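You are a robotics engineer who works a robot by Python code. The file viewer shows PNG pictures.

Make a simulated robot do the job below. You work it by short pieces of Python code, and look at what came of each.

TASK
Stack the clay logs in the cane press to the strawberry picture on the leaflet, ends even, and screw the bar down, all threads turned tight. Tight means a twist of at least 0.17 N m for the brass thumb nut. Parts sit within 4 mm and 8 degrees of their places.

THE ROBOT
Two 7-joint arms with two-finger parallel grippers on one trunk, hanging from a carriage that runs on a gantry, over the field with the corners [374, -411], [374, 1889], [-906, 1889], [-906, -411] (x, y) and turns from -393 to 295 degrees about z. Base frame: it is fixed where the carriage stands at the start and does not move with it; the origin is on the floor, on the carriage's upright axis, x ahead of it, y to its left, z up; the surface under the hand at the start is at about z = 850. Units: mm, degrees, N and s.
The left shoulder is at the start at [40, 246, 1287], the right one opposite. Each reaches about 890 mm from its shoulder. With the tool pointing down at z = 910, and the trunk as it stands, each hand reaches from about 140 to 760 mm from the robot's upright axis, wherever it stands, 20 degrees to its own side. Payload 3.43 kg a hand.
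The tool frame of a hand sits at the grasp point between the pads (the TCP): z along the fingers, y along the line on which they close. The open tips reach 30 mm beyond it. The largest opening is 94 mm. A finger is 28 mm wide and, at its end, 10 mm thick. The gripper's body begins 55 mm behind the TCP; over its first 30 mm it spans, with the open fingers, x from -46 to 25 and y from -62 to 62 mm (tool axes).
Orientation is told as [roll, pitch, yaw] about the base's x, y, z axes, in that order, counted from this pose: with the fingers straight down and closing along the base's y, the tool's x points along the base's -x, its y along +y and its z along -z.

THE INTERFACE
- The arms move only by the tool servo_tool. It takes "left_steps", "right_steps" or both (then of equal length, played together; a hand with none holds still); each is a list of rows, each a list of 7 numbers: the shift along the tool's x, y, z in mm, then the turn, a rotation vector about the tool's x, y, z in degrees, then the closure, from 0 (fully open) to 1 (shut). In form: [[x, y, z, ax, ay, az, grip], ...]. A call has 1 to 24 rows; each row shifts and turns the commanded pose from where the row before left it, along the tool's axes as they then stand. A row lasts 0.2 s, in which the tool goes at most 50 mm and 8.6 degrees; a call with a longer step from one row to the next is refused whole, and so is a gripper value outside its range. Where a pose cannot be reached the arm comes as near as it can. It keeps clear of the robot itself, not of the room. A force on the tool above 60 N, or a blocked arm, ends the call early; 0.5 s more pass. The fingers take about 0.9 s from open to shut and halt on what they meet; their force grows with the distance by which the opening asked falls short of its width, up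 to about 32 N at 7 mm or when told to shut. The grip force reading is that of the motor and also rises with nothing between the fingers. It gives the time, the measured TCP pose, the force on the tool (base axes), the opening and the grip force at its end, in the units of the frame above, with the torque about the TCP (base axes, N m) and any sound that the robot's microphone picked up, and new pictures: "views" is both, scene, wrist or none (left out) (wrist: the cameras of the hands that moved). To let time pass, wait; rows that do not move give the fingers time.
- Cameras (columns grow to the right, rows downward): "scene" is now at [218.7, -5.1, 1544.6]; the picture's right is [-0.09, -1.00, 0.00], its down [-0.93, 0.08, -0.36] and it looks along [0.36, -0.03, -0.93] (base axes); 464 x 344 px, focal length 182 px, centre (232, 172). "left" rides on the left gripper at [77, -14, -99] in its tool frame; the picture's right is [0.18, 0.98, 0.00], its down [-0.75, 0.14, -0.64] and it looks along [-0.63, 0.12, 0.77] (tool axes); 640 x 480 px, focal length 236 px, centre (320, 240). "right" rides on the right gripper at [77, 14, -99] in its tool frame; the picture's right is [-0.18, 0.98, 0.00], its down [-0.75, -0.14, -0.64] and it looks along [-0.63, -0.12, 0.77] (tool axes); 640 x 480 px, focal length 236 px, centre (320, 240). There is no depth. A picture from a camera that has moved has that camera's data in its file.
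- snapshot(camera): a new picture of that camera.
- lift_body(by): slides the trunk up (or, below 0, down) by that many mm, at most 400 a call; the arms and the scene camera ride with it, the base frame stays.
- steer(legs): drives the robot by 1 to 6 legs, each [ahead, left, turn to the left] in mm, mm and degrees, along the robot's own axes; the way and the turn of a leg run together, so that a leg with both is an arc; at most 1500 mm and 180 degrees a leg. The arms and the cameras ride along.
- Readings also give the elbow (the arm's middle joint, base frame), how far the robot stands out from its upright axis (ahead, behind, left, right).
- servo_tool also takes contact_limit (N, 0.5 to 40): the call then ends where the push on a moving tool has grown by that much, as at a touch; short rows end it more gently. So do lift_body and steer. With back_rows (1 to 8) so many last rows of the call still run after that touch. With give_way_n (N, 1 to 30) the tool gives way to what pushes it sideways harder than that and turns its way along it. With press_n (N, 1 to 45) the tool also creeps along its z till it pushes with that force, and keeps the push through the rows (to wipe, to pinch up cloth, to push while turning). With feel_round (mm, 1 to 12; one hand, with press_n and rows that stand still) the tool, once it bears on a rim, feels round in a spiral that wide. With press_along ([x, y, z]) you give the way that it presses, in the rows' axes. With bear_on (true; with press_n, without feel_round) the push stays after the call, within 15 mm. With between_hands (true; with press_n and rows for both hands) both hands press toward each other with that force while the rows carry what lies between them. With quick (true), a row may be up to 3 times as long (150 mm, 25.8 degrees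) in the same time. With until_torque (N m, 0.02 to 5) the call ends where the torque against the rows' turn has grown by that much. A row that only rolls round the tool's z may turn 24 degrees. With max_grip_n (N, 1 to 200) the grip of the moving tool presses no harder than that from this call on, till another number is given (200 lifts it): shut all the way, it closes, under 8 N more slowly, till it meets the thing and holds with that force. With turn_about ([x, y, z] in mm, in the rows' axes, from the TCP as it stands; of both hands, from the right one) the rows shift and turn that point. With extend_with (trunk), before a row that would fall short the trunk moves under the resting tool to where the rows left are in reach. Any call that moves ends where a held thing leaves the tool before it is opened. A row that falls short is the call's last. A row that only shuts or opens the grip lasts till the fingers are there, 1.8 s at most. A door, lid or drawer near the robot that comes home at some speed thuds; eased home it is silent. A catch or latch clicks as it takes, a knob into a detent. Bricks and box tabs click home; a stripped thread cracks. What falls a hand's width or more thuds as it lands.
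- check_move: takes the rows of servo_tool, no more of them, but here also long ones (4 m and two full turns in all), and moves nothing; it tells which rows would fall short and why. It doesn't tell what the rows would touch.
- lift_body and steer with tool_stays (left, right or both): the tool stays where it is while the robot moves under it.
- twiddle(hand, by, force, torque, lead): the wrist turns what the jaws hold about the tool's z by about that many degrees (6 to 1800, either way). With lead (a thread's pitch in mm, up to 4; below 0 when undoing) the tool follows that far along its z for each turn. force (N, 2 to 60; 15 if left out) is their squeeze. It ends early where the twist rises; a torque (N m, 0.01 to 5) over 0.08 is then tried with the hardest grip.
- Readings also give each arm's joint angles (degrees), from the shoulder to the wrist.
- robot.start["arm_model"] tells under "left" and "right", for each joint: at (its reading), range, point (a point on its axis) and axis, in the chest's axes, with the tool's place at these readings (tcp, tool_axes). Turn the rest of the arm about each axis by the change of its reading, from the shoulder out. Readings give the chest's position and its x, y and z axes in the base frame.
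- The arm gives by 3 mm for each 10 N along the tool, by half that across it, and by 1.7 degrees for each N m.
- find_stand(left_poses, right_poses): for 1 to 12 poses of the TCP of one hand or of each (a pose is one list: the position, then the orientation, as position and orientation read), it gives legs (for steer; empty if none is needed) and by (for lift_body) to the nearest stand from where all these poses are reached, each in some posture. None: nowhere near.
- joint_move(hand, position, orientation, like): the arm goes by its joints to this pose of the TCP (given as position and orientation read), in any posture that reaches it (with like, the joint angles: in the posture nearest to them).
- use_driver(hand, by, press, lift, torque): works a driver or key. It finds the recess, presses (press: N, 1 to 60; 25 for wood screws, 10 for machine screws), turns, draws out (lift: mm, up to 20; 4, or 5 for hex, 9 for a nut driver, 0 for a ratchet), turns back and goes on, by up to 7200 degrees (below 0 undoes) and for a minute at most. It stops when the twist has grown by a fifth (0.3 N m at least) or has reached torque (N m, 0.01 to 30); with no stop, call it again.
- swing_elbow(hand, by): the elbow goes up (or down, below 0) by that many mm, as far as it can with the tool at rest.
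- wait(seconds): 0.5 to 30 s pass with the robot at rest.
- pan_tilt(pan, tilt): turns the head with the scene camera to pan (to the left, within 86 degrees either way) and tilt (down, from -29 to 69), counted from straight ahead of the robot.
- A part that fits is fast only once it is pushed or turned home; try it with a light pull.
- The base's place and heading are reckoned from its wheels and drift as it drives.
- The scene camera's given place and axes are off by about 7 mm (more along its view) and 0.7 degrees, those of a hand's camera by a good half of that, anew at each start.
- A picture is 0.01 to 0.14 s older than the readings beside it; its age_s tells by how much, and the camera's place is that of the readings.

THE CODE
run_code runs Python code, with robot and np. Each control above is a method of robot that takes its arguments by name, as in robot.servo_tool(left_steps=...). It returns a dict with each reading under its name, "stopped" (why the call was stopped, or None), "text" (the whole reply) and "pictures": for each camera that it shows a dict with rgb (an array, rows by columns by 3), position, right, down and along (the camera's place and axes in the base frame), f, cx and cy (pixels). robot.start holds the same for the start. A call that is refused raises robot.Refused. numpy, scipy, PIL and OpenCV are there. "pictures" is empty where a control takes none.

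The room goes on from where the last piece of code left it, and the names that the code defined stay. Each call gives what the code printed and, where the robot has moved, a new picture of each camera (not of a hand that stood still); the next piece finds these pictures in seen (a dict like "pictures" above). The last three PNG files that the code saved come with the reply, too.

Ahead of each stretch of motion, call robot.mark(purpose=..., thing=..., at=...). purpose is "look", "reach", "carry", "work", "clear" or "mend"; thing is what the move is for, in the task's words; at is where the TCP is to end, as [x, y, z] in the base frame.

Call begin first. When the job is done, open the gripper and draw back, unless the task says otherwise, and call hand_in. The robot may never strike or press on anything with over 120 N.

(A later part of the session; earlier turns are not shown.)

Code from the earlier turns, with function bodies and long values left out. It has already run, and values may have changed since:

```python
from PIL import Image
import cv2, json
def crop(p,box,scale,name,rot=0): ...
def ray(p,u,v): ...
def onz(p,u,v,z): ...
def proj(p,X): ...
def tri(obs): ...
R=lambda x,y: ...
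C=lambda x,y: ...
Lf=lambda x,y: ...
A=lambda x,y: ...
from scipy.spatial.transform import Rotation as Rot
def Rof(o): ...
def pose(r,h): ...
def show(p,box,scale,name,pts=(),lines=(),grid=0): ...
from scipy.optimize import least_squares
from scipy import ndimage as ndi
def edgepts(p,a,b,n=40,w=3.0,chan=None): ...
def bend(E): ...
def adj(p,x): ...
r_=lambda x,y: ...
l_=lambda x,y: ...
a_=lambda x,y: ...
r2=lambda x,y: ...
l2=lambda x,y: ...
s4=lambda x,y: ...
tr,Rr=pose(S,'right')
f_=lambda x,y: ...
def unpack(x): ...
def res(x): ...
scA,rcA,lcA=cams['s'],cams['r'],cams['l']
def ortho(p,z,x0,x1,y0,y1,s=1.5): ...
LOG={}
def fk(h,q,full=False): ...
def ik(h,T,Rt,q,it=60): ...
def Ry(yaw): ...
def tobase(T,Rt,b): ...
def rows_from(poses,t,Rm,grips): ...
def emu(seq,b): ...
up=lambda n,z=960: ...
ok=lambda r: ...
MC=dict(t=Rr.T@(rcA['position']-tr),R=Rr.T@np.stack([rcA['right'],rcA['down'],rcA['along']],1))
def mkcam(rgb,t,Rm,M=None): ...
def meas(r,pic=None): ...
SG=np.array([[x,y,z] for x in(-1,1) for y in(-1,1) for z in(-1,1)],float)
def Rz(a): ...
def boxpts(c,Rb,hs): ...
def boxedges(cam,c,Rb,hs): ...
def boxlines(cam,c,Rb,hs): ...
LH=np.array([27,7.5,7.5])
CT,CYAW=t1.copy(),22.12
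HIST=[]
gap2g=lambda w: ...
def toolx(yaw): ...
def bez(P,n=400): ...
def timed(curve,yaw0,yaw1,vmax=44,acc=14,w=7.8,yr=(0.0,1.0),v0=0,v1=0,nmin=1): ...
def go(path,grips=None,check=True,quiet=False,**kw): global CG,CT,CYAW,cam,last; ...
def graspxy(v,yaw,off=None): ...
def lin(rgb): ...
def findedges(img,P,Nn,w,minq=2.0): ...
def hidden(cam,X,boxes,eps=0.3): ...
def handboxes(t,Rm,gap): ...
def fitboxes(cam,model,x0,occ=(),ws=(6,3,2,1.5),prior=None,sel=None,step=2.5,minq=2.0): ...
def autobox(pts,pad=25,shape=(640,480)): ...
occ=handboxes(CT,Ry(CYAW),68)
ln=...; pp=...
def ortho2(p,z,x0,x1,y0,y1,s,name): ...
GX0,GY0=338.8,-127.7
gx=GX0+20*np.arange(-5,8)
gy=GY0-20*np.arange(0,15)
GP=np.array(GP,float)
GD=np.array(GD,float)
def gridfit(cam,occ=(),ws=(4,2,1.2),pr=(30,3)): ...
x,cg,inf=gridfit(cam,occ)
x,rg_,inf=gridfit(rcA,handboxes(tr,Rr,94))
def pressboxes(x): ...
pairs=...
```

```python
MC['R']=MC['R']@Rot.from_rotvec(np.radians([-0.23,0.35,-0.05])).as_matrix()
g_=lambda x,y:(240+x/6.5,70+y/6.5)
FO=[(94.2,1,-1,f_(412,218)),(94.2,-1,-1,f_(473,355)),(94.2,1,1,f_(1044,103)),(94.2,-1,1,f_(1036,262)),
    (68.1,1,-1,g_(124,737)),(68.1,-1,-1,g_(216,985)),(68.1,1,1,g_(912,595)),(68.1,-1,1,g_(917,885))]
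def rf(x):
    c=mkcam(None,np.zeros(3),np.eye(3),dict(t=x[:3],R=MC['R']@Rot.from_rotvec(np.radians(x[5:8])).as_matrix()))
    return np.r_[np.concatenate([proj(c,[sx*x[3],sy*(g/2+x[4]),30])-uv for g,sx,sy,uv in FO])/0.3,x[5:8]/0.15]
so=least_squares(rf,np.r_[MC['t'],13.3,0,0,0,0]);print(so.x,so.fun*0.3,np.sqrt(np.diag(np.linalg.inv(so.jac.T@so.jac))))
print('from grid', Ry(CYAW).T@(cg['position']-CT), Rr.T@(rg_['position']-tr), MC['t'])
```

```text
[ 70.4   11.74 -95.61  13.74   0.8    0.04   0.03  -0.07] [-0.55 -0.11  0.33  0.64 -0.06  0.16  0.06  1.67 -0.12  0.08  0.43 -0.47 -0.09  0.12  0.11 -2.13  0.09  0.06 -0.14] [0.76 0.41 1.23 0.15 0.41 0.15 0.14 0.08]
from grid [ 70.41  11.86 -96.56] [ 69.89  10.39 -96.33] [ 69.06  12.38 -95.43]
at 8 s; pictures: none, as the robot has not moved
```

```python
MC['t']=np.array([70.4,11.75,-96.0]);cam=mkcam(cam['rgb'],CT,Ry(CYAW))
topsel=lambda bi,a,b,nv:1.0 if (a[2]>0 and b[2]>0) else 0.25
def fitlog(cam,v,gap,z=857.5,ws=(7,3,2,1.5),others=()):
    occ=handboxes(CT,Ry(CYAW),gap)+list(others)
    return fitboxes(cam,lambda x:[(np.r_[x[:2],z],Rz(x[2]),LH)],v,occ,sel=topsel,ws=ws)
for n in('B3','Y1','R2','B2'):
    x,inf=fitlog(cam,LOG[n],68);print(n,LOG[n],x,inf['n'],round(inf['med'],2))
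    x2,inf=fitboxes(cam,lambda x:[(np.r_[x[:2],857.5],Rz(x[2]),np.array([x[3],x[4],15])/2)],np.r_[x,54,15],occ,sel=topsel,ws=(2,1.5));print('    ',x2,inf['med'])
    LOG[n]=x
ZG=883.5
def grasp(n,yaw,open_=66,z=ZG,off=None):
    T=graspxy(LOG[n],yaw,off)+[0,0,z]
    path=timed(bez([CT,np.r_[T[:2],CT[2]-(CT[2]-z)*.3],T+[0,0,(CT[2]-z)*.4],T]),CYAW,yaw,vmax=22,acc=8,yr=(0,.6))
    g=gap2g(open_)
    return go(path+[path[-1]]*2,[g]*(len(path)+1)+[1.0],max_grip_n=8)
r=grasp('B3',LOG['B3'][2]+90)
```

```text
B3 [ 426.63 -205.62  -72.3 ] [ 427.15 -205.51  -72.93] 104 0.21
     [ 427.13 -205.52  -72.86   53.66   14.91] 0.18911422453148627
Y1 [ 488.97 -213.01   62.37] [ 488.52 -214.41   63.52] 89 0.15
     [ 488.51 -214.4    63.49   53.96   14.79] 0.12874419175212412
R2 [448.1   33.19  27.19] [449.87  38.87  26.23] 100 0.13
     [450.34  39.11  26.26  55.21  14.82] 0.10335386560588618
B2 [ 407.87 -134.09   12.68] [ 409.24 -134.78   12.53] 108 0.29
     [ 377.9  -141.78   11.94  -10.21   14.73] 0.3115644369314915
#1 t=11.0 cmd [ 434.8  -203.16  883.5 ] 17.07 d [-0.85  0.42  1.44] [0.2, -0.1, 17.3] F [0.5, -0.8, -0.1] gap 53.6 7.1 q [0.8, 91.1, -55.9, 99.2, -35.1, -6.3, 100.1] trunk 63.0 []
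at 11 s; pictures: scene, right
```

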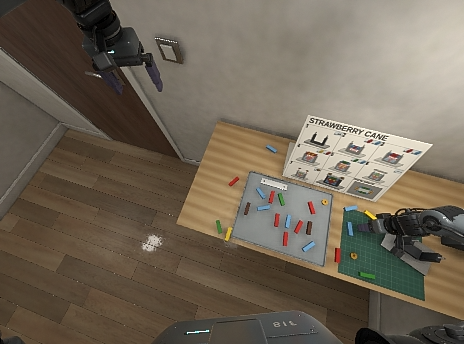

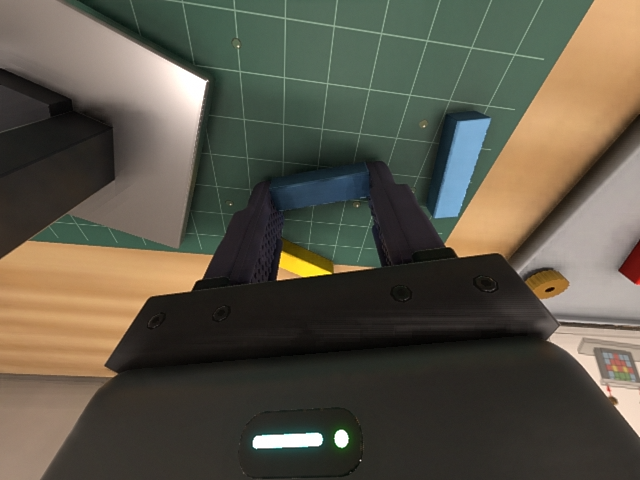

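```python
def toolcam(rgb): return mkcam(rgb,np.zeros(3),np.eye(3))
def heldbox(x): return [(np.array([x[0],0,x[1]]),Rz(90+x[2]),LH)]
def fitheld(rgb,x0=(8,26,0),zprior=None,ws=(4,2.5,1.5)):
    tc=toolcam(rgb);sel=lambda bi,a,b,nv:(1.0 if a[2]<0 else 0.6) if a[0]!=b[0] else 0
    zp=x0[1] if zprior is None else zprior
    x,inf=fitboxes(tc,heldbox,x0,ws=ws,sel=sel,prior=lambda x:[(x[1]-zp)*3.0],step=1.5,minq=1.0)
    return x,inf,tc
x,cg1,inf=gridfit(cam,handboxes(CT,Ry(CYAW),54));print('grid',x,inf['n'],inf['med'])
xh,inf,tc=fitheld(cam['rgb']);print(xh,inf['med'])
tp=np.array([[sx*13.7,sy*(26.8+.8),30] for sx in(-1,1) for sy in(-1,1)])
def gam(c,g=0.6):
    c=dict(c);c['rgb']=(255*(np.asarray(c['rgb'])/255.)**g).astype(np.uint8);return c
show(gam(tc),(240,140,420,260),8,'a.png',lines=inf['lines'],pts=proj(tc,tp))
PX=np.array([400.5,-361.7,-21.3,39.3,15,30,934,874,39,864,176,108])
ln=[]
for c_,nm in((rg_,'b.png'),(cg,'c.png')):
    x,inf=fitboxes(c_,pressboxes,PX,ws=(4,2.5,1.5),prior=lambda x:(x-PX)*np.array([0,0,0,.1,.1,.1,3,3,.1,3,.1,.1]),sel=lambda bi,a,b,nv:0 if(a[2]<0 and b[2]<0) else 1)
    print(x,inf['med']);show(gam(c_),(170,0,350,150) if nm=='b.png' else (0,0,280,220),7 if nm=='b.png' else 5,nm,lines=inf['lines'])
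```

```text
grid [-0.8  -1.16  1.23  0.07  0.35 -0.18] 273 0.0326997395804339
[ 8.44 23.71  0.34] 0.23015339278067234
[ 400.61 -359.94  -21.07   39.13   13.72   29.08  940.1   873.99   40.18  866.42  175.36  106.39] 0.09151637617826175
[ 400.81 -360.43  -20.99   37.7    15.29   28.92  935.18  874.     39.44  862.59  176.7   107.34] 0.10334766251275537
at 11 s; pictures: a.png, b.png, c.png
```

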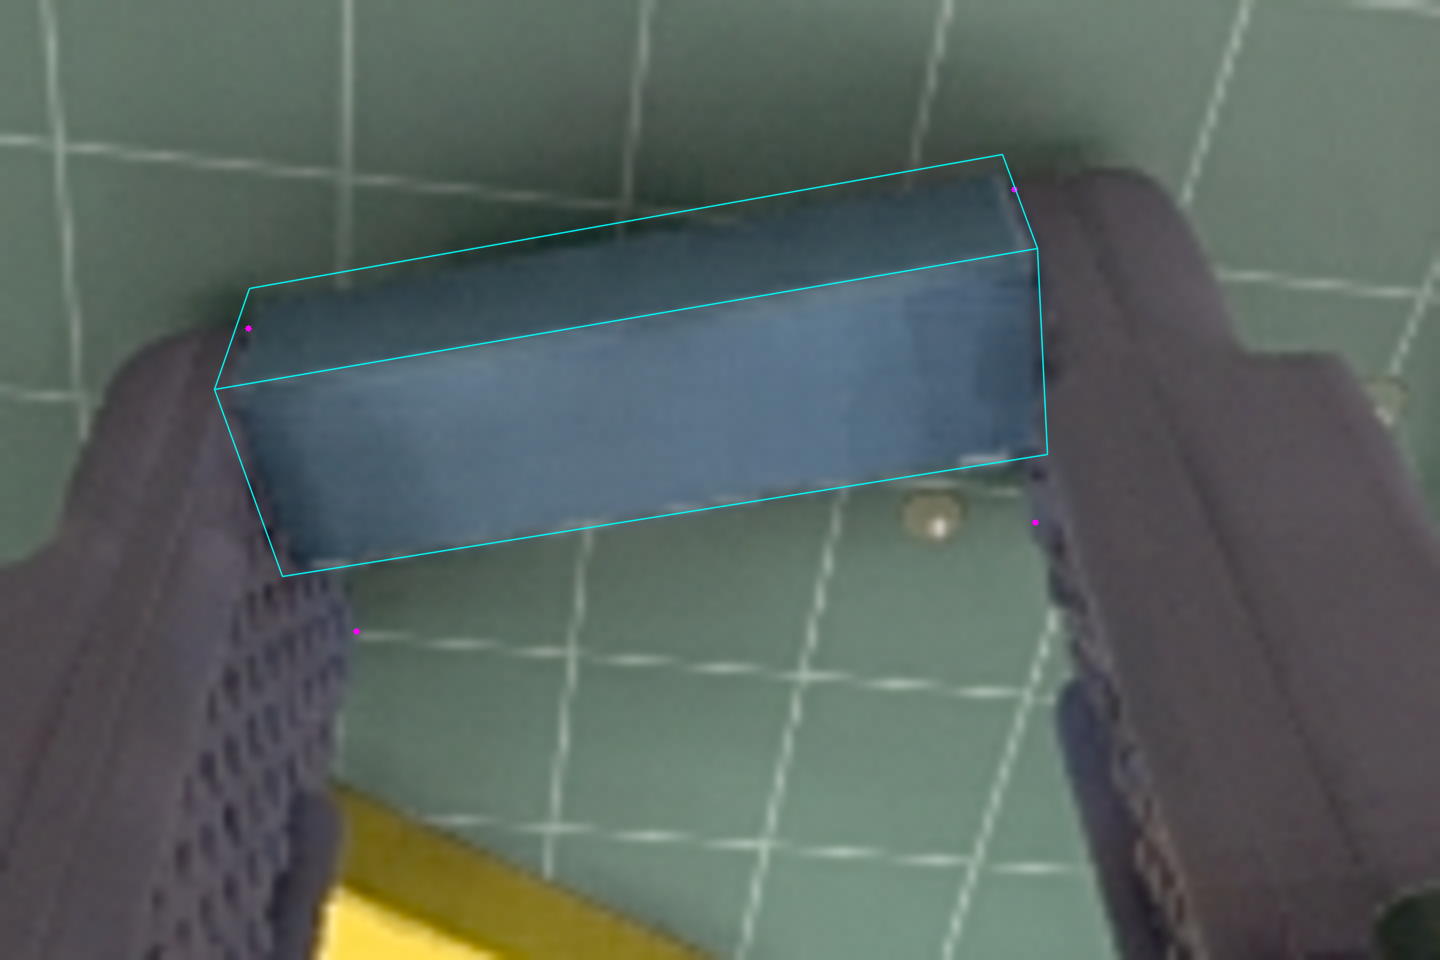

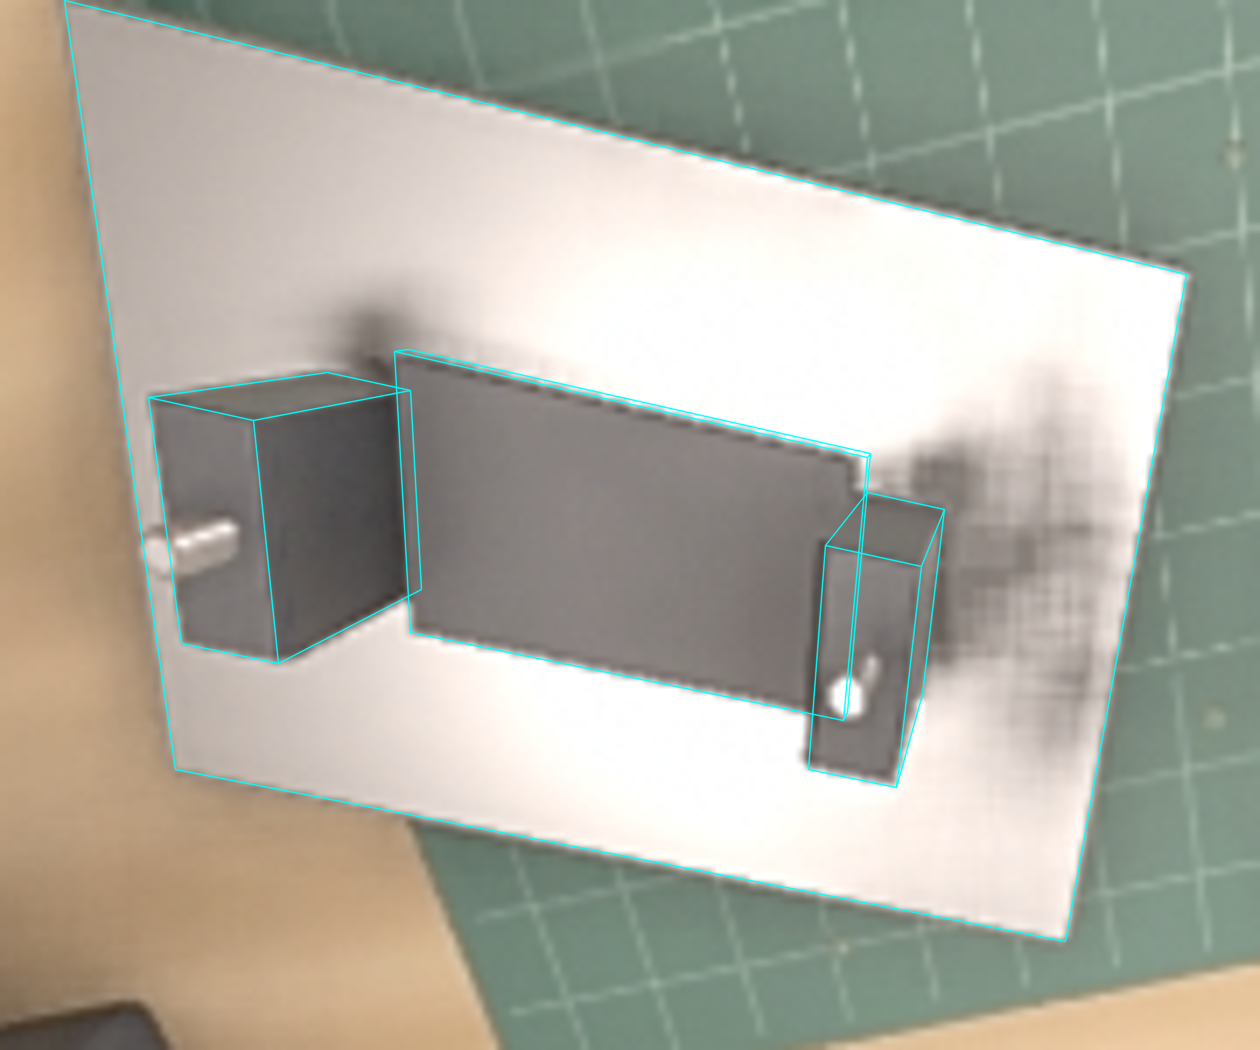

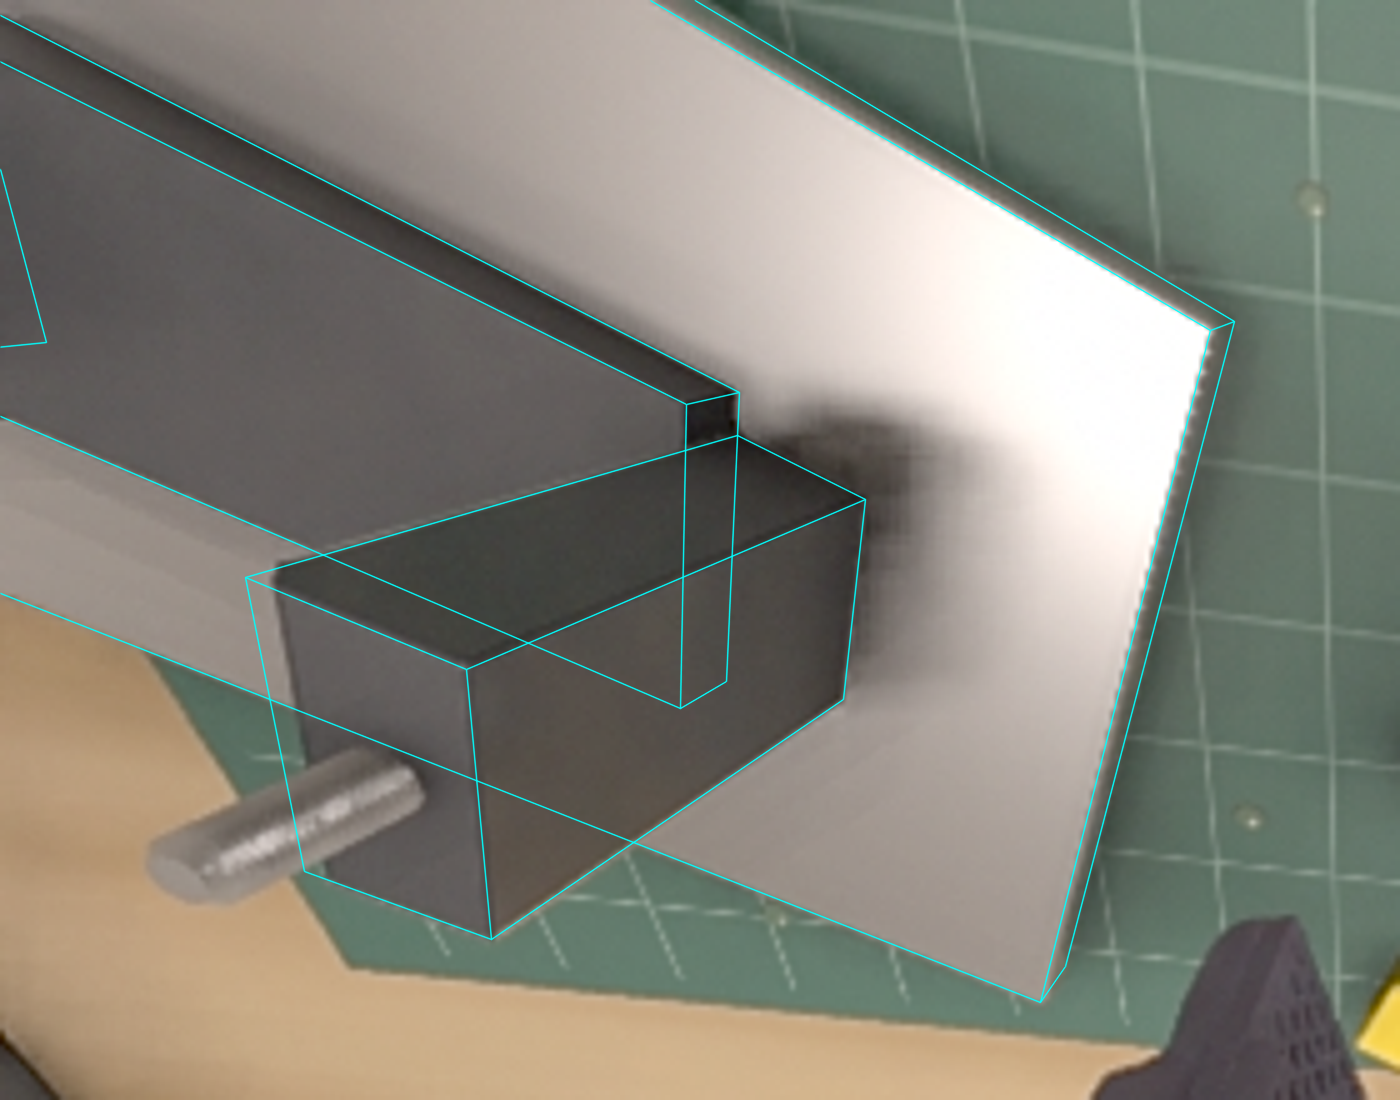

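```python
PC=np.array([400.8,-360.7,0.]);PYAW=-21.0
def P2W(a,b,z): return PC+Rz(PYAW)@[a,b,z]      # a along the logs, b along the row (to the left)
def W2P(X): return (np.asarray(X)-PC)@Rz(PYAW)
def surf(c,hs,n=5):
    g=np.stack(np.meshgrid(*[np.linspace(-1,1,n)]*3),-1).reshape(-1,3);g=g[np.abs(g).max(1)==1];return np.array(c)+g*hs
def handpts(gap,held=None):
    Q=[surf([-10,0,-75],[36,62,20],9),surf([72,12,-99],[22,22,22])]
    for s in(-1,1): Q+=[surf([0,s*(gap/2+5),22],[14,5,8]),surf([0,s*(gap/2+10),-20],[16,10,35],7)]
    if held is not None: Q.append(surf(held[0],held[1],9))
    return np.concatenate(Q)
def sdbox(X,c,Rb,hs):
    d=np.abs((X-c)@Rb)-hs;return np.linalg.norm(np.maximum(d,0),axis=1)+np.minimum(d.max(1),0)
STACKZ=874.
def obstacles():
    Rb=Rz(PYAW);O={}
    for s in(-1,1):
        O['post%d'%s]=(P2W(0,s*45.8,899),Rb,np.array([15,7.5,35.5]));O['stud%d'%s]=(P2W(0,s*46,945),Rb,np.array([3,3,10.5]))
    O['stack']=(P2W(0,0,(STACKZ+850)/2),Rb,np.array([27 if STACKZ>875 else 20,38,(STACKZ-850)/2]))
    a=np.degrees(np.arctan2(250,162));Rl_=Rot.from_euler('y',-a,degrees=True).as_matrix()
    O['leaflet']=(np.array([640,-25,975.]),Rl_,np.array([150,211,3.]));O['wall']=(np.array([865,0,1000.]),np.eye(3),np.array([100,2000,1000.]))
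    return O
def clearance(path,gap,held=None,skip=()):
    Q=handpts(gap,held);O=obstacles();best={};prev=(CT,CYAW)
    for T,y in path:
        for u in(.33,.67,1):
            X=prev[0]*(1-u)+T*u+Q@Ry(prev[1]*(1-u)+y*u).T
            for k,b in O.items():
                if k not in skip: best[k]=min(best.get(k,1e9),sdbox(X,*b).min())
        prev=(T,y)
    return {k:round(float(v),1) for k,v in best.items() if v<40}
HELD=([8,0,26],[7.5,27,7.5])
T=P2W(0,-17,990);yaw=PYAW+90
path=timed(bez([CT,CT+[0,0,150],T+[12,40,60],T]),CYAW,yaw,yr=(.12,.95))
print(len(path),clearance(path,54,HELD),[p[0].round(0).tolist() for p in path])
robot.mark(purpose='carry',thing='blue clay log',at=P2W(0,-22.5,907.5).tolist())
r=go(path)
```

```text
10 {'post-1': 22.8, 'stud-1': 10.5, 'stud1': 27.7} [[435.0, -203.0, 890.0], [435.0, -204.0, 908.0], [433.0, -210.0, 939.0], [430.0, -227.0, 976.0], [424.0, -255.0, 1005.0], [415.0, -293.0, 1021.0], [406.0, -332.0, 1020.0], [399.0, -360.0, 1007.0], [396.0, -373.0, 995.0], [395.0, -377.0, 990.0]]
#2 t=13.5 cmd [ 394.71 -376.57  990.  ] 69.0 d [-1.08 -0.39  0.75] [-0.1, -0.2, 68.9] F [-0.8, 1.0, 0.5] gap 53.6 7.7 q [-4.0, 112.8, -74.3, 94.1, -10.9, 18.8, 45.8] trunk 63.0 []
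at 13 s; pictures: scene, right
```

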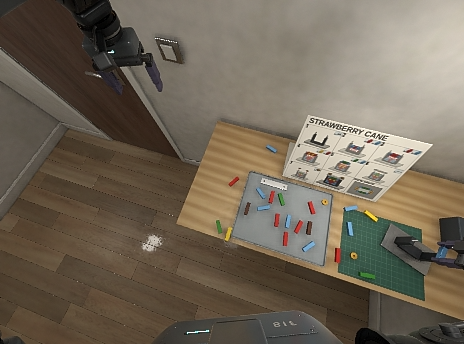

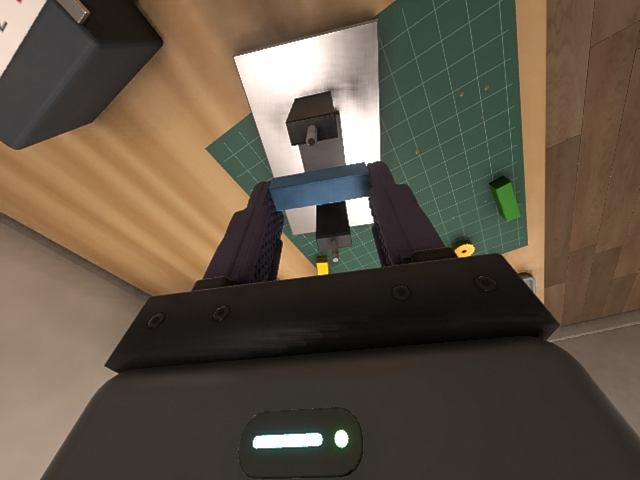

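```python
def collect(cam,model,x,occ,w,sel=None,step=2.5,minq=2.0,ur=(.12,.88)):
    img=lin(cam['rgb']);B=model(x);I=[];Lc=[];Ld=[];Wt=[]
    for bi,(c,Rb,hs) in enumerate(B):
        uv=proj(cam,boxpts(c,Rb,hs))
        for i,j,nv in boxedges(cam,c,Rb,hs):
            wt=1.0 if sel is None else sel(bi,SG[i],SG[j],nv)
            if not wt: continue
            n=int(np.clip(np.linalg.norm(uv[i]-uv[j])/step,2,80))
            for u in np.linspace(*ur,n): I.append(bi);Lc.append(SG[i]*(1-u)+SG[j]*u);Ld.append(SG[j]-SG[i]);Wt.append(wt)
    I=np.array(I);Lc=np.array(Lc);Ld=np.array(Ld);Wt=np.array(Wt)
    X=mpts(B,Lc,I);P=proj(cam,X);D=proj(cam,mpts(B,Lc+0.01*Ld,I))-P;D/=np.linalg.norm(D,axis=1)[:,None];Nn=np.c_[-D[:,1],D[:,0]]
    m=~hidden(cam,X,list(B)+list(occ),eps=0.1)&(P[:,0]>4)&(P[:,0]<cam['cx']*2-4)&(P[:,1]>4)&(P[:,1]<cam['cy']*2-4)&((X-cam['position'])@cam['along']>10)
    I,Lc,P,Nn,Wt=I[m],Lc[m],P[m],Nn[m],Wt[m]
    d,q=findedges(img,P,Nn,w,minq);m=q>0
    return dict(I=I[m],L=Lc[m],Q=(P+d[:,None]*Nn)[m],N=Nn[m],W=(Wt*np.sqrt(np.clip(q/10,0,1)))[m])
def mpts(B,Lc,I):
    c=np.array([b[0] for b in B]);Rb=np.array([b[1] for b in B]);hs=np.array([b[2] for b in B])
    return c[I]+np.einsum('nij,nj->ni',Rb[I],Lc*hs[I])
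def rob(r,s): return np.sign(r)*s*np.sqrt(np.log1p((r/s)**2))
def fitmv(views,model,x0,ws=(4,2.5,1.5,1.2),prior=None,camf=None,**kw):
    x=np.array(x0,float);cf=camf or (lambda c,x:c)
    for w in ws:
        D=[collect(cf(c,x),model,x,o,w,**kw) for c,o in views]
        def rs(x,raw=False):
            B=model(x);r=[((proj(cf(c,x),mpts(B,d['L'],d['I']))-d['Q'])*d['N']).sum(1) for (c,o),d in zip(views,D)]
            if raw: return r
            r=np.concatenate([rob(a,w/4)*d['W'] for a,d in zip(r,D)])
            return r if prior is None else np.r_[r,prior(x)]
        x=least_squares(rs,x).x
    for d,r,(c,o) in zip(D,rs(x,True),views):
        d['r']=r;d['n']=len(r);d['med']=round(float(np.median(np.abs(r))),2);d['cam']=cf(c,x);d['lines']=sum([boxlines(d['cam'],*b) for b in model(x)],[])
    return x,D
def heldocc(t,Rm,xh=(8,26)): return [(t+Rm@[xh[0],0,xh[1]],Rm,np.array([9,28,9]))]
occ2=handboxes(CT,Ry(CYAW),54)+heldocc(CT,Ry(CYAW))
x,cg2,inf=gridfit(cam,occ2);print('grid',x,inf['n'],inf['med'],inf['sd'])
def psel(bi,a,b,nv):
    if a[2]<0 and b[2]<0 and bi==3: return 0
    if bi<2 and a[2]>0 and b[2]>0 and a[1]==b[1]==(1 if bi==0 else -1): return 0   # chamfered inner top edge
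    return 1
VW=[(rg_,[]),(cg,occ),(cg1,handboxes(HIST[1]['CT'],Ry(HIST[1]['yaw']),54)),(cg2,occ2)]
PX=np.array([400.8,-360.9,-21.0,38,15.3,29,935,874,39.5,863,176.5,107.3])
PX,D=fitmv([(gam(c),o) for c,o in VW],pressboxes,PX,sel=psel);print(PX,[d['med'] for d in D])
show(gam(cg2),(220,10,400,280),5,'a.png',pts=[],lines=D[3]['lines'])
show(gam(cg2),(270,80,380,270),7,'b.png')
```

```text
grid [-1.12 -1.25  1.06 -0.2   0.04 -0.11] 516 0.04164696867504165 [0.1  0.06 0.06 0.02 0.01 0.01]
[ 400.69 -361.17  -21.13   38.07   15.45   28.93  935.24  873.66   39.57  862.03  177.66  107.76] [0.2, 0.1, 0.14, 0.13]
at 13 s; pictures: a.png, b.png
```

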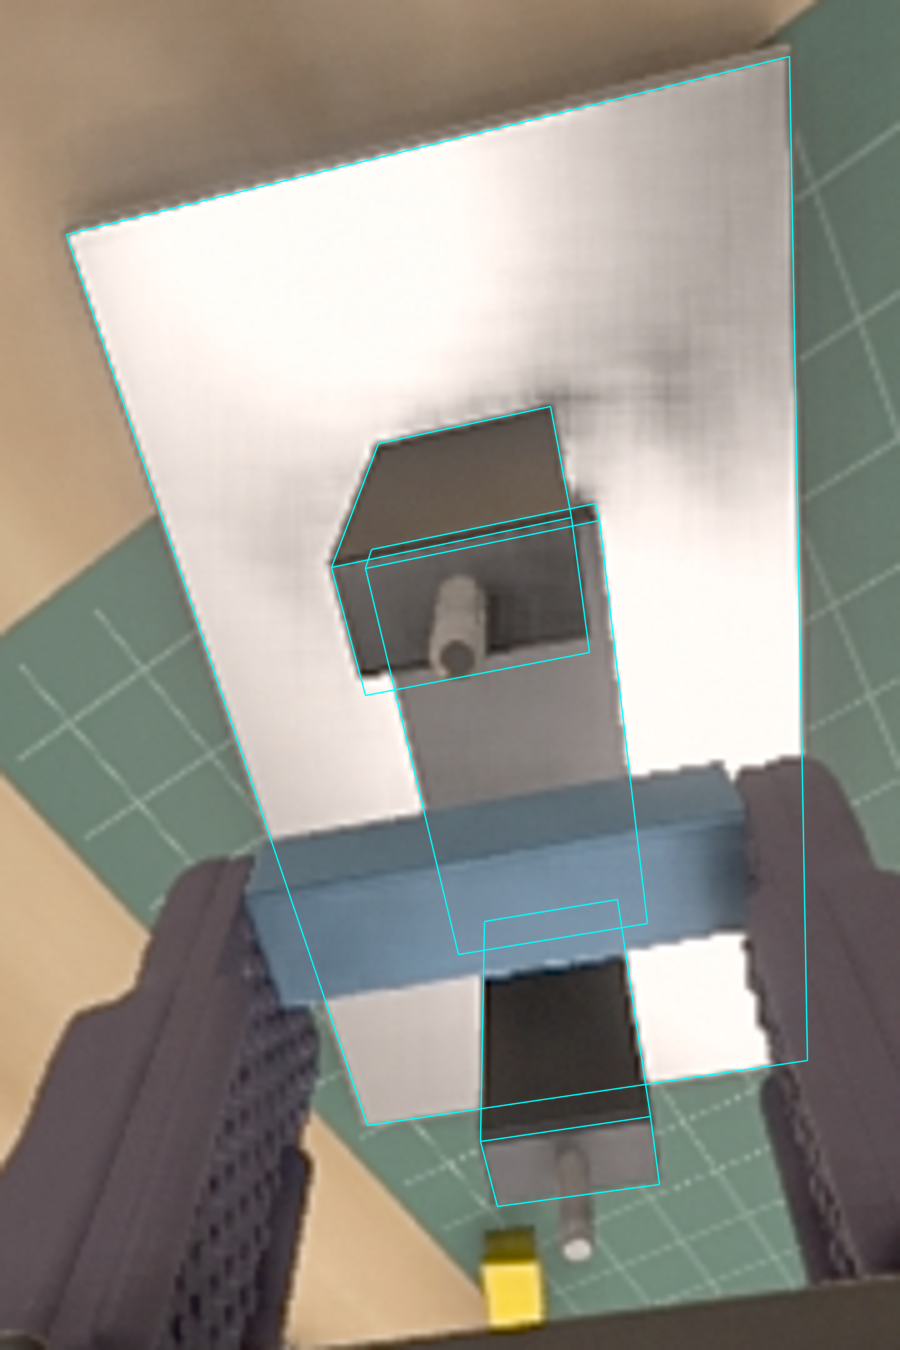

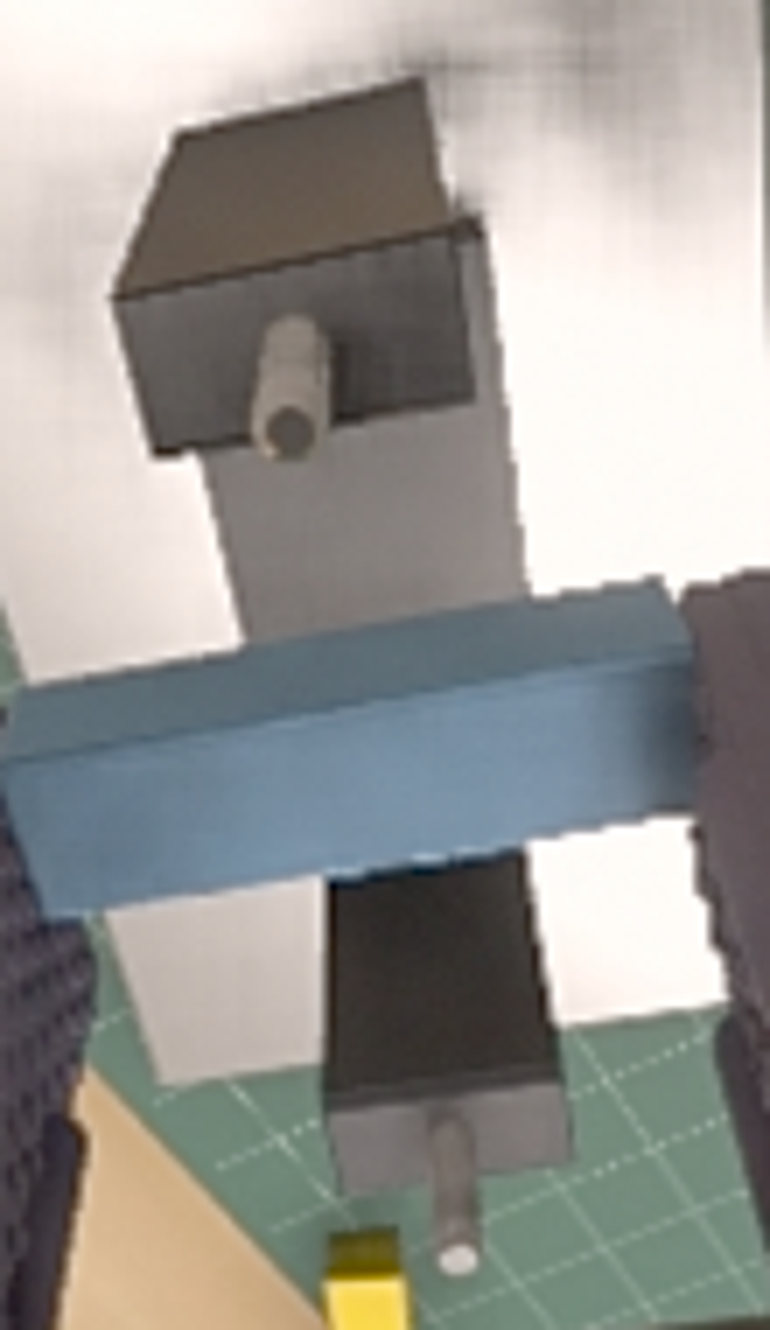

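```python
dW=np.array([-1.0,-1.2,1.15]);CT=CT+dW
for h in HIST:h['CT']=h['CT']+dW
for n in('B3','Y1','R2','B2'):LOG[n][:2]+=dW[:2]
PC=np.r_[PX[:2],0];PYAW=PX[2]
cam=mkcam(cam['rgb'],CT,Ry(CYAW))
tc=toolcam(gam(cam)['rgb'])
hsel=lambda bi,a,b,nv:1.0 if a[0]!=b[0] else (0.5 if (a[1]==b[1]==-1) else 0)
x,D=fitmv([(tc,[])],lambda x:[(np.array([x[0],x[5],19.65+x[4]/2]),Rz(90+x[1]),np.array([x[2],x[3],x[4]])/2)],[8,0,54,15,15,0],sel=hsel,step=1.2,ws=(3,2,1.5),ur=(.05,.95))
print(x,D[0]['med']);show(tc,(260,150,390,220),11,'a.png',lines=D[0]['lines'],pts=D[0]['Q'])
def fitheld(rgb,zh,x0=(8,0)):
    tc=toolcam(gam(dict(rgb=rgb))['rgb'])
    x,D=fitmv([(tc,[])],lambda x:[(np.array([x[0],0,zh]),Rz(90+x[1]),LH)],x0,sel=lambda bi,a,b,nv:1.0 if a[0]!=b[0] else 0,step=1.2,ws=(3,2,1.3),minq=1.5)
    return x,D[0]
for zh in(26,27.15,28.3):
    x,d=fitheld(cam['rgb'],zh);print(zh,x,d['med'])
```

```text
[ 6.23  0.   54.59 14.21 17.56 -0.26] 0.15
26 [ 6.34 -0.38] 0.33
27.15 [ 5.8  -0.34] 0.29
28.3 [ 5.25 -0.33] 0.19
at 13 s; pictures: a.png
```

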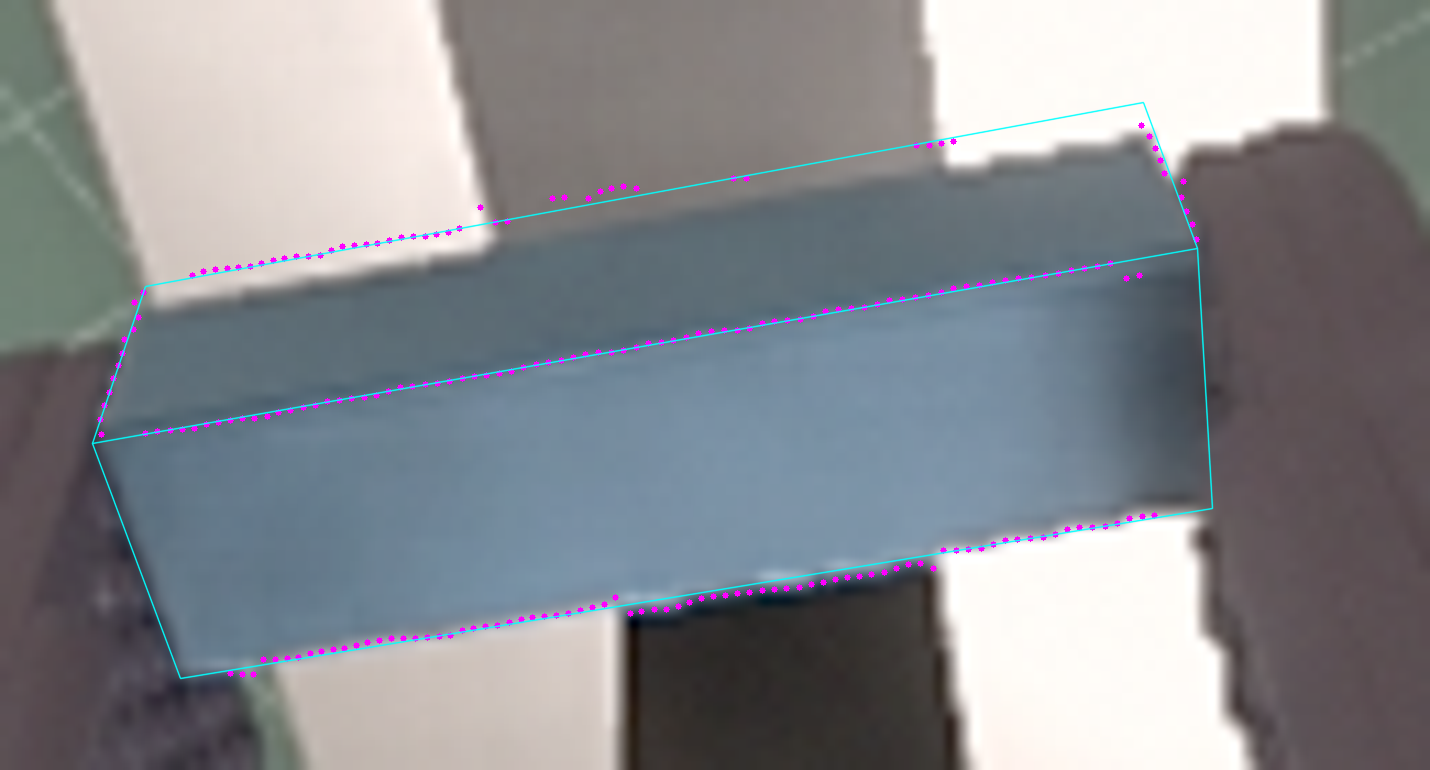

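```python
def findedges(img,P,Nn,w,minq=2.0):
    s=np.arange(-w-4,w+4.01,.25);Tt=np.c_[Nn[:,1],-Nn[:,0]];pr=0;pl=0
    iml=(np.clip(img,0,255)/255.)**GAMMA
    for e in(-1,0,1):
        q=(P[:,None]+s[None,:,None]*Nn[:,None]+e*Tt[:,None]-0.5).astype(np.float32)
        pr=pr+cv2.remap(img,q[...,0],q[...,1],cv2.INTER_LINEAR,borderMode=cv2.BORDER_REPLICATE)/3
        pl=pl+cv2.remap(iml,q[...,0],q[...,1],cv2.INTER_LINEAR,borderMode=cv2.BORDER_REPLICATE)/3
    g=np.linalg.norm(ndi.gaussian_filter1d(pr,2.0,axis=1,order=1,mode='nearest'),axis=2)*4
    gl=np.linalg.norm(ndi.gaussian_filter1d(pl,2.0,axis=1,order=1,mode='nearest'),axis=2)
    pk=np.zeros_like(g,bool);pk[:,1:-1]=(g[:,1:-1]>=g[:,:-2])&(g[:,1:-1]>=g[:,2:]);pk&=(np.abs(s)<=w)[None]
    pk&=g>0.3*ndi.maximum_filter1d(g,25,axis=1)
    i=np.argmax(g*np.exp(-0.5*(s/(w*0.9))**2)[None]*pk,1);i=np.clip(i,4,len(s)-5);k=np.arange(len(P));q=g[k,i]
    i=i+np.argmax(np.stack([gl[k,i+o] for o in range(-3,4)],1),1)-3
    a,b,c=gl[k,i-1],gl[k,i],gl[k,i+1];d=s[i]+.25*np.clip(0.5*(a-c)/np.minimum(a-2*b+c,-1e-9),-1,1)
    return d,np.where(pk.any(1)&(q>minq),q,0)
VW[1]=(cg,handboxes(HIST[0]['CT'],Ry(HIST[0]['yaw']),68));VW[2]=(cg1,handboxes(HIST[1]['CT'],Ry(HIST[1]['yaw']),54));VW[3]=(cg2,handboxes(CT,Ry(CYAW),54)+heldocc(CT,Ry(CYAW)))
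lm=lambda x:[(np.r_[x[:2],850+x[5]/2],Rz(x[2]),np.array([x[3],x[4],x[5]])/2)]
for GAMMA in(1.0,2.2):
    print('gamma',GAMMA)
    for n,vs in(('B3',VW[:2]),('B3',VW[:3]),('Y1',VW[:2]),('B2',VW[:3])):
        x,D=fitmv(vs,lm,np.r_[LOG[n],54,15,15],sel=lambda bi,a,b,nv:1.0 if (a[2]>0 and b[2]>0) else 0,ws=(3,2,1.5),step=1.5);print(n,x,[d['med'] for d in D])
    x,D=fitmv(VW,pressboxes,PX,sel=psel);print(x,[d['med'] for d in D])
    tc=toolcam(cam['rgb'])
    x,D=fitmv([(tc,[])],lambda x:[(np.array([x[0],x[5],34.65-x[4]/2]),Rz(90+x[1]),np.array([x[2],x[3],x[4]])/2)],[6.5,0,54,14.5,14.5,0],sel=hsel,step=1.2,ws=(3,2,1.5),ur=(.05,.95))
    print('held',x,D[0]['med'])
show(tc,(260,150,390,220),11,'a.png',lines=D[0]['lines'],pts=D[0]['Q'])
```

```text
gamma 1.0
B3 [ 427.77 -205.38  -72.85   54.26   15.01   13.75] [0.19, 0.1]
B3 [ 427.4  -205.46  -72.95   53.91   15.2    15.02] [0.2, 0.11, 0.21]
Y1 [ 489.58 -214.36   63.59   54.51   14.95   14.05] [0.08, 0.06]
B2 [ 409.68 -133.89   12.59   54.37   14.92   13.58] [0.17, 0.12, 0.1]
[ 400.7  -361.17  -21.14   38.07   15.46   28.97  935.25  873.69   39.6   861.98  177.62  107.69] [0.18, 0.11, 0.15, 0.15]
held [ 5.9   0.13 54.86 14.31 14.43 -0.29] 0.15
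gamma 2.2
B3 [ 427.77 -205.34  -72.52   53.99   14.58   13.99] [0.21, 0.21]
B3 [ 427.49 -205.4   -72.85   53.77   14.97   14.77] [0.21, 0.13, 0.27]
Y1 [ 489.58 -214.33   63.63   54.21   14.64   14.21] [0.08, 0.09]
B2 [ 409.61 -133.9    12.82   54.14   14.54   13.79] [0.15, 0.15, 0.19]
[ 400.71 -361.18  -21.15   38.04   15.53   29.01  935.38  873.8    39.68  861.88  177.5   107.54] [0.16, 0.12, 0.16, 0.19]
held [ 5.95  0.17 54.8  14.32 14.59 -0.29] 0.14
at 13 s; pictures: a.png
```

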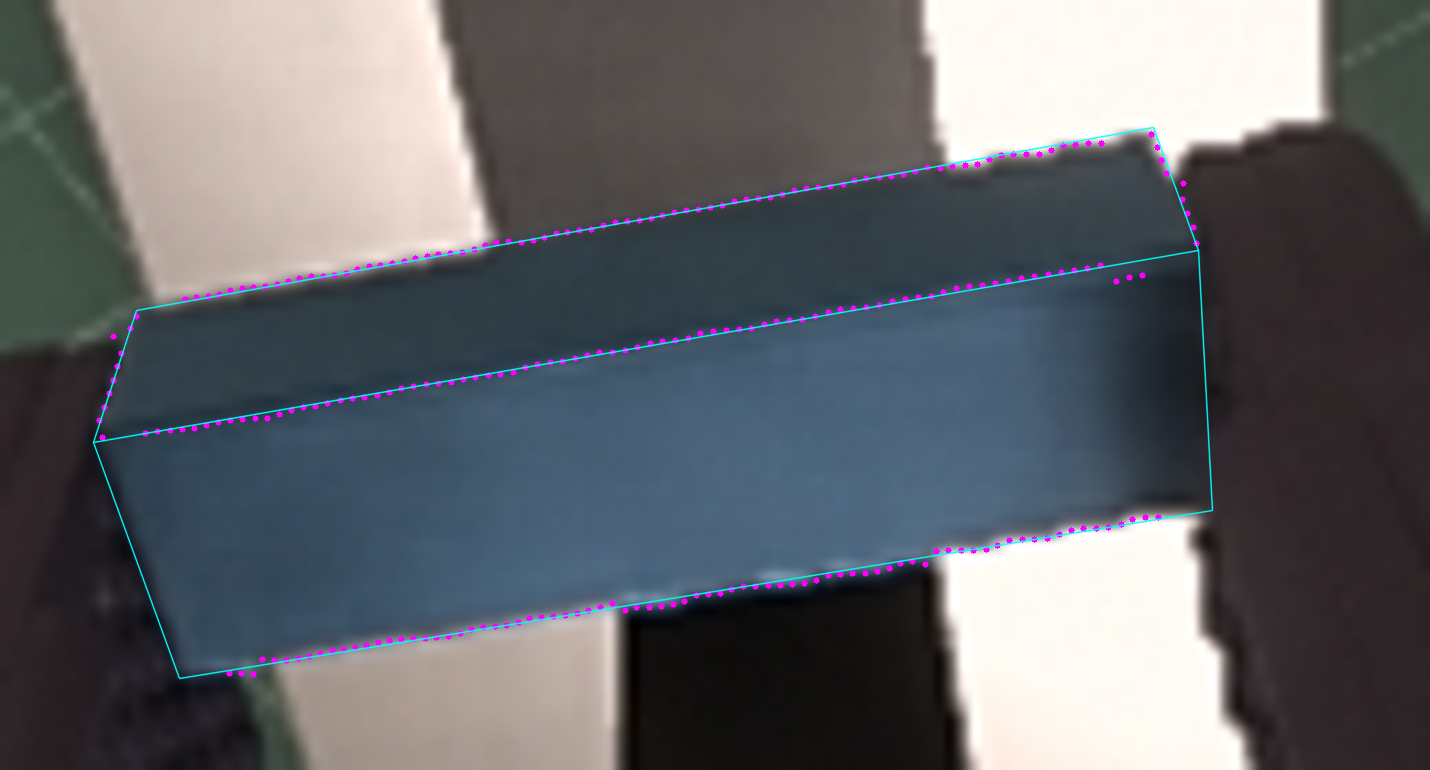

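```python
GAMMA=1.6;PX=x_=np.array([400.7,-361.17,-21.14,38.05,15.5,29.0,935.3,873.75,39.65,861.9,177.5,107.6]);PC=np.r_[PX[:2],0];PYAW=PX[2]
LH=np.array([27.1,7.3,7.3])
T=P2W(0,-21.5,911.5);yaw=PYAW+90
path=timed(bez([CT,np.r_[T[:2],CT[2]-30],T+[0,0,30],T]),CYAW,yaw,vmax=20,acc=6)
print(len(path),clearance(path,54,([6.2,0,27.3],[7.3,27,7.3])))
r=go(path+[path[-1]]*1)
def view(gap=54,held=(7,27)):
    o=handboxes(CT,Ry(CYAW),gap)+(heldocc(CT,Ry(CYAW),held) if held else [])
    x,c,inf=gridfit(cam,o);print('grid',x,inf['n'],round(inf['med'],2),inf['sd']);HIST[-1]['grid']=(x,c,inf);return c,o
c3,o3=view()
x,D=fitmv([(c3,o3)],lambda x:pressboxes(np.r_[x,PX[3:]]),PX[:3],sel=psel);print(x,D[0]['med'])
show(gam(c3),(200,0,460,290),5,'a.png',lines=D[0]['lines'])
```

```text
8 {'post-1': 3.3, 'stud-1': 8.7, 'post1': 34.8, 'stud1': 21.5, 'stack': 2.9}
#3 t=15.3 cmd [ 392.95 -381.22  911.5 ] 68.86 d [ 0.18  0.97 -0.75] [-0.1, -0.2, 68.9] F [0.7, -0.9, 0.1] gap 53.6 7.6 q [-5.4, 99.6, -71.9, 83.1, -12.9, 16.3, 42.7] trunk 63.0 []
grid [ 0.32 -0.21 -0.8  -0.08  0.01 -0.19] 314 0.03 [0.06 0.05 0.04 0.02 0.01 0.01]
[ 400.81 -361.29  -21.14] 0.2
at 15 s; pictures: scene, right, a.png
```

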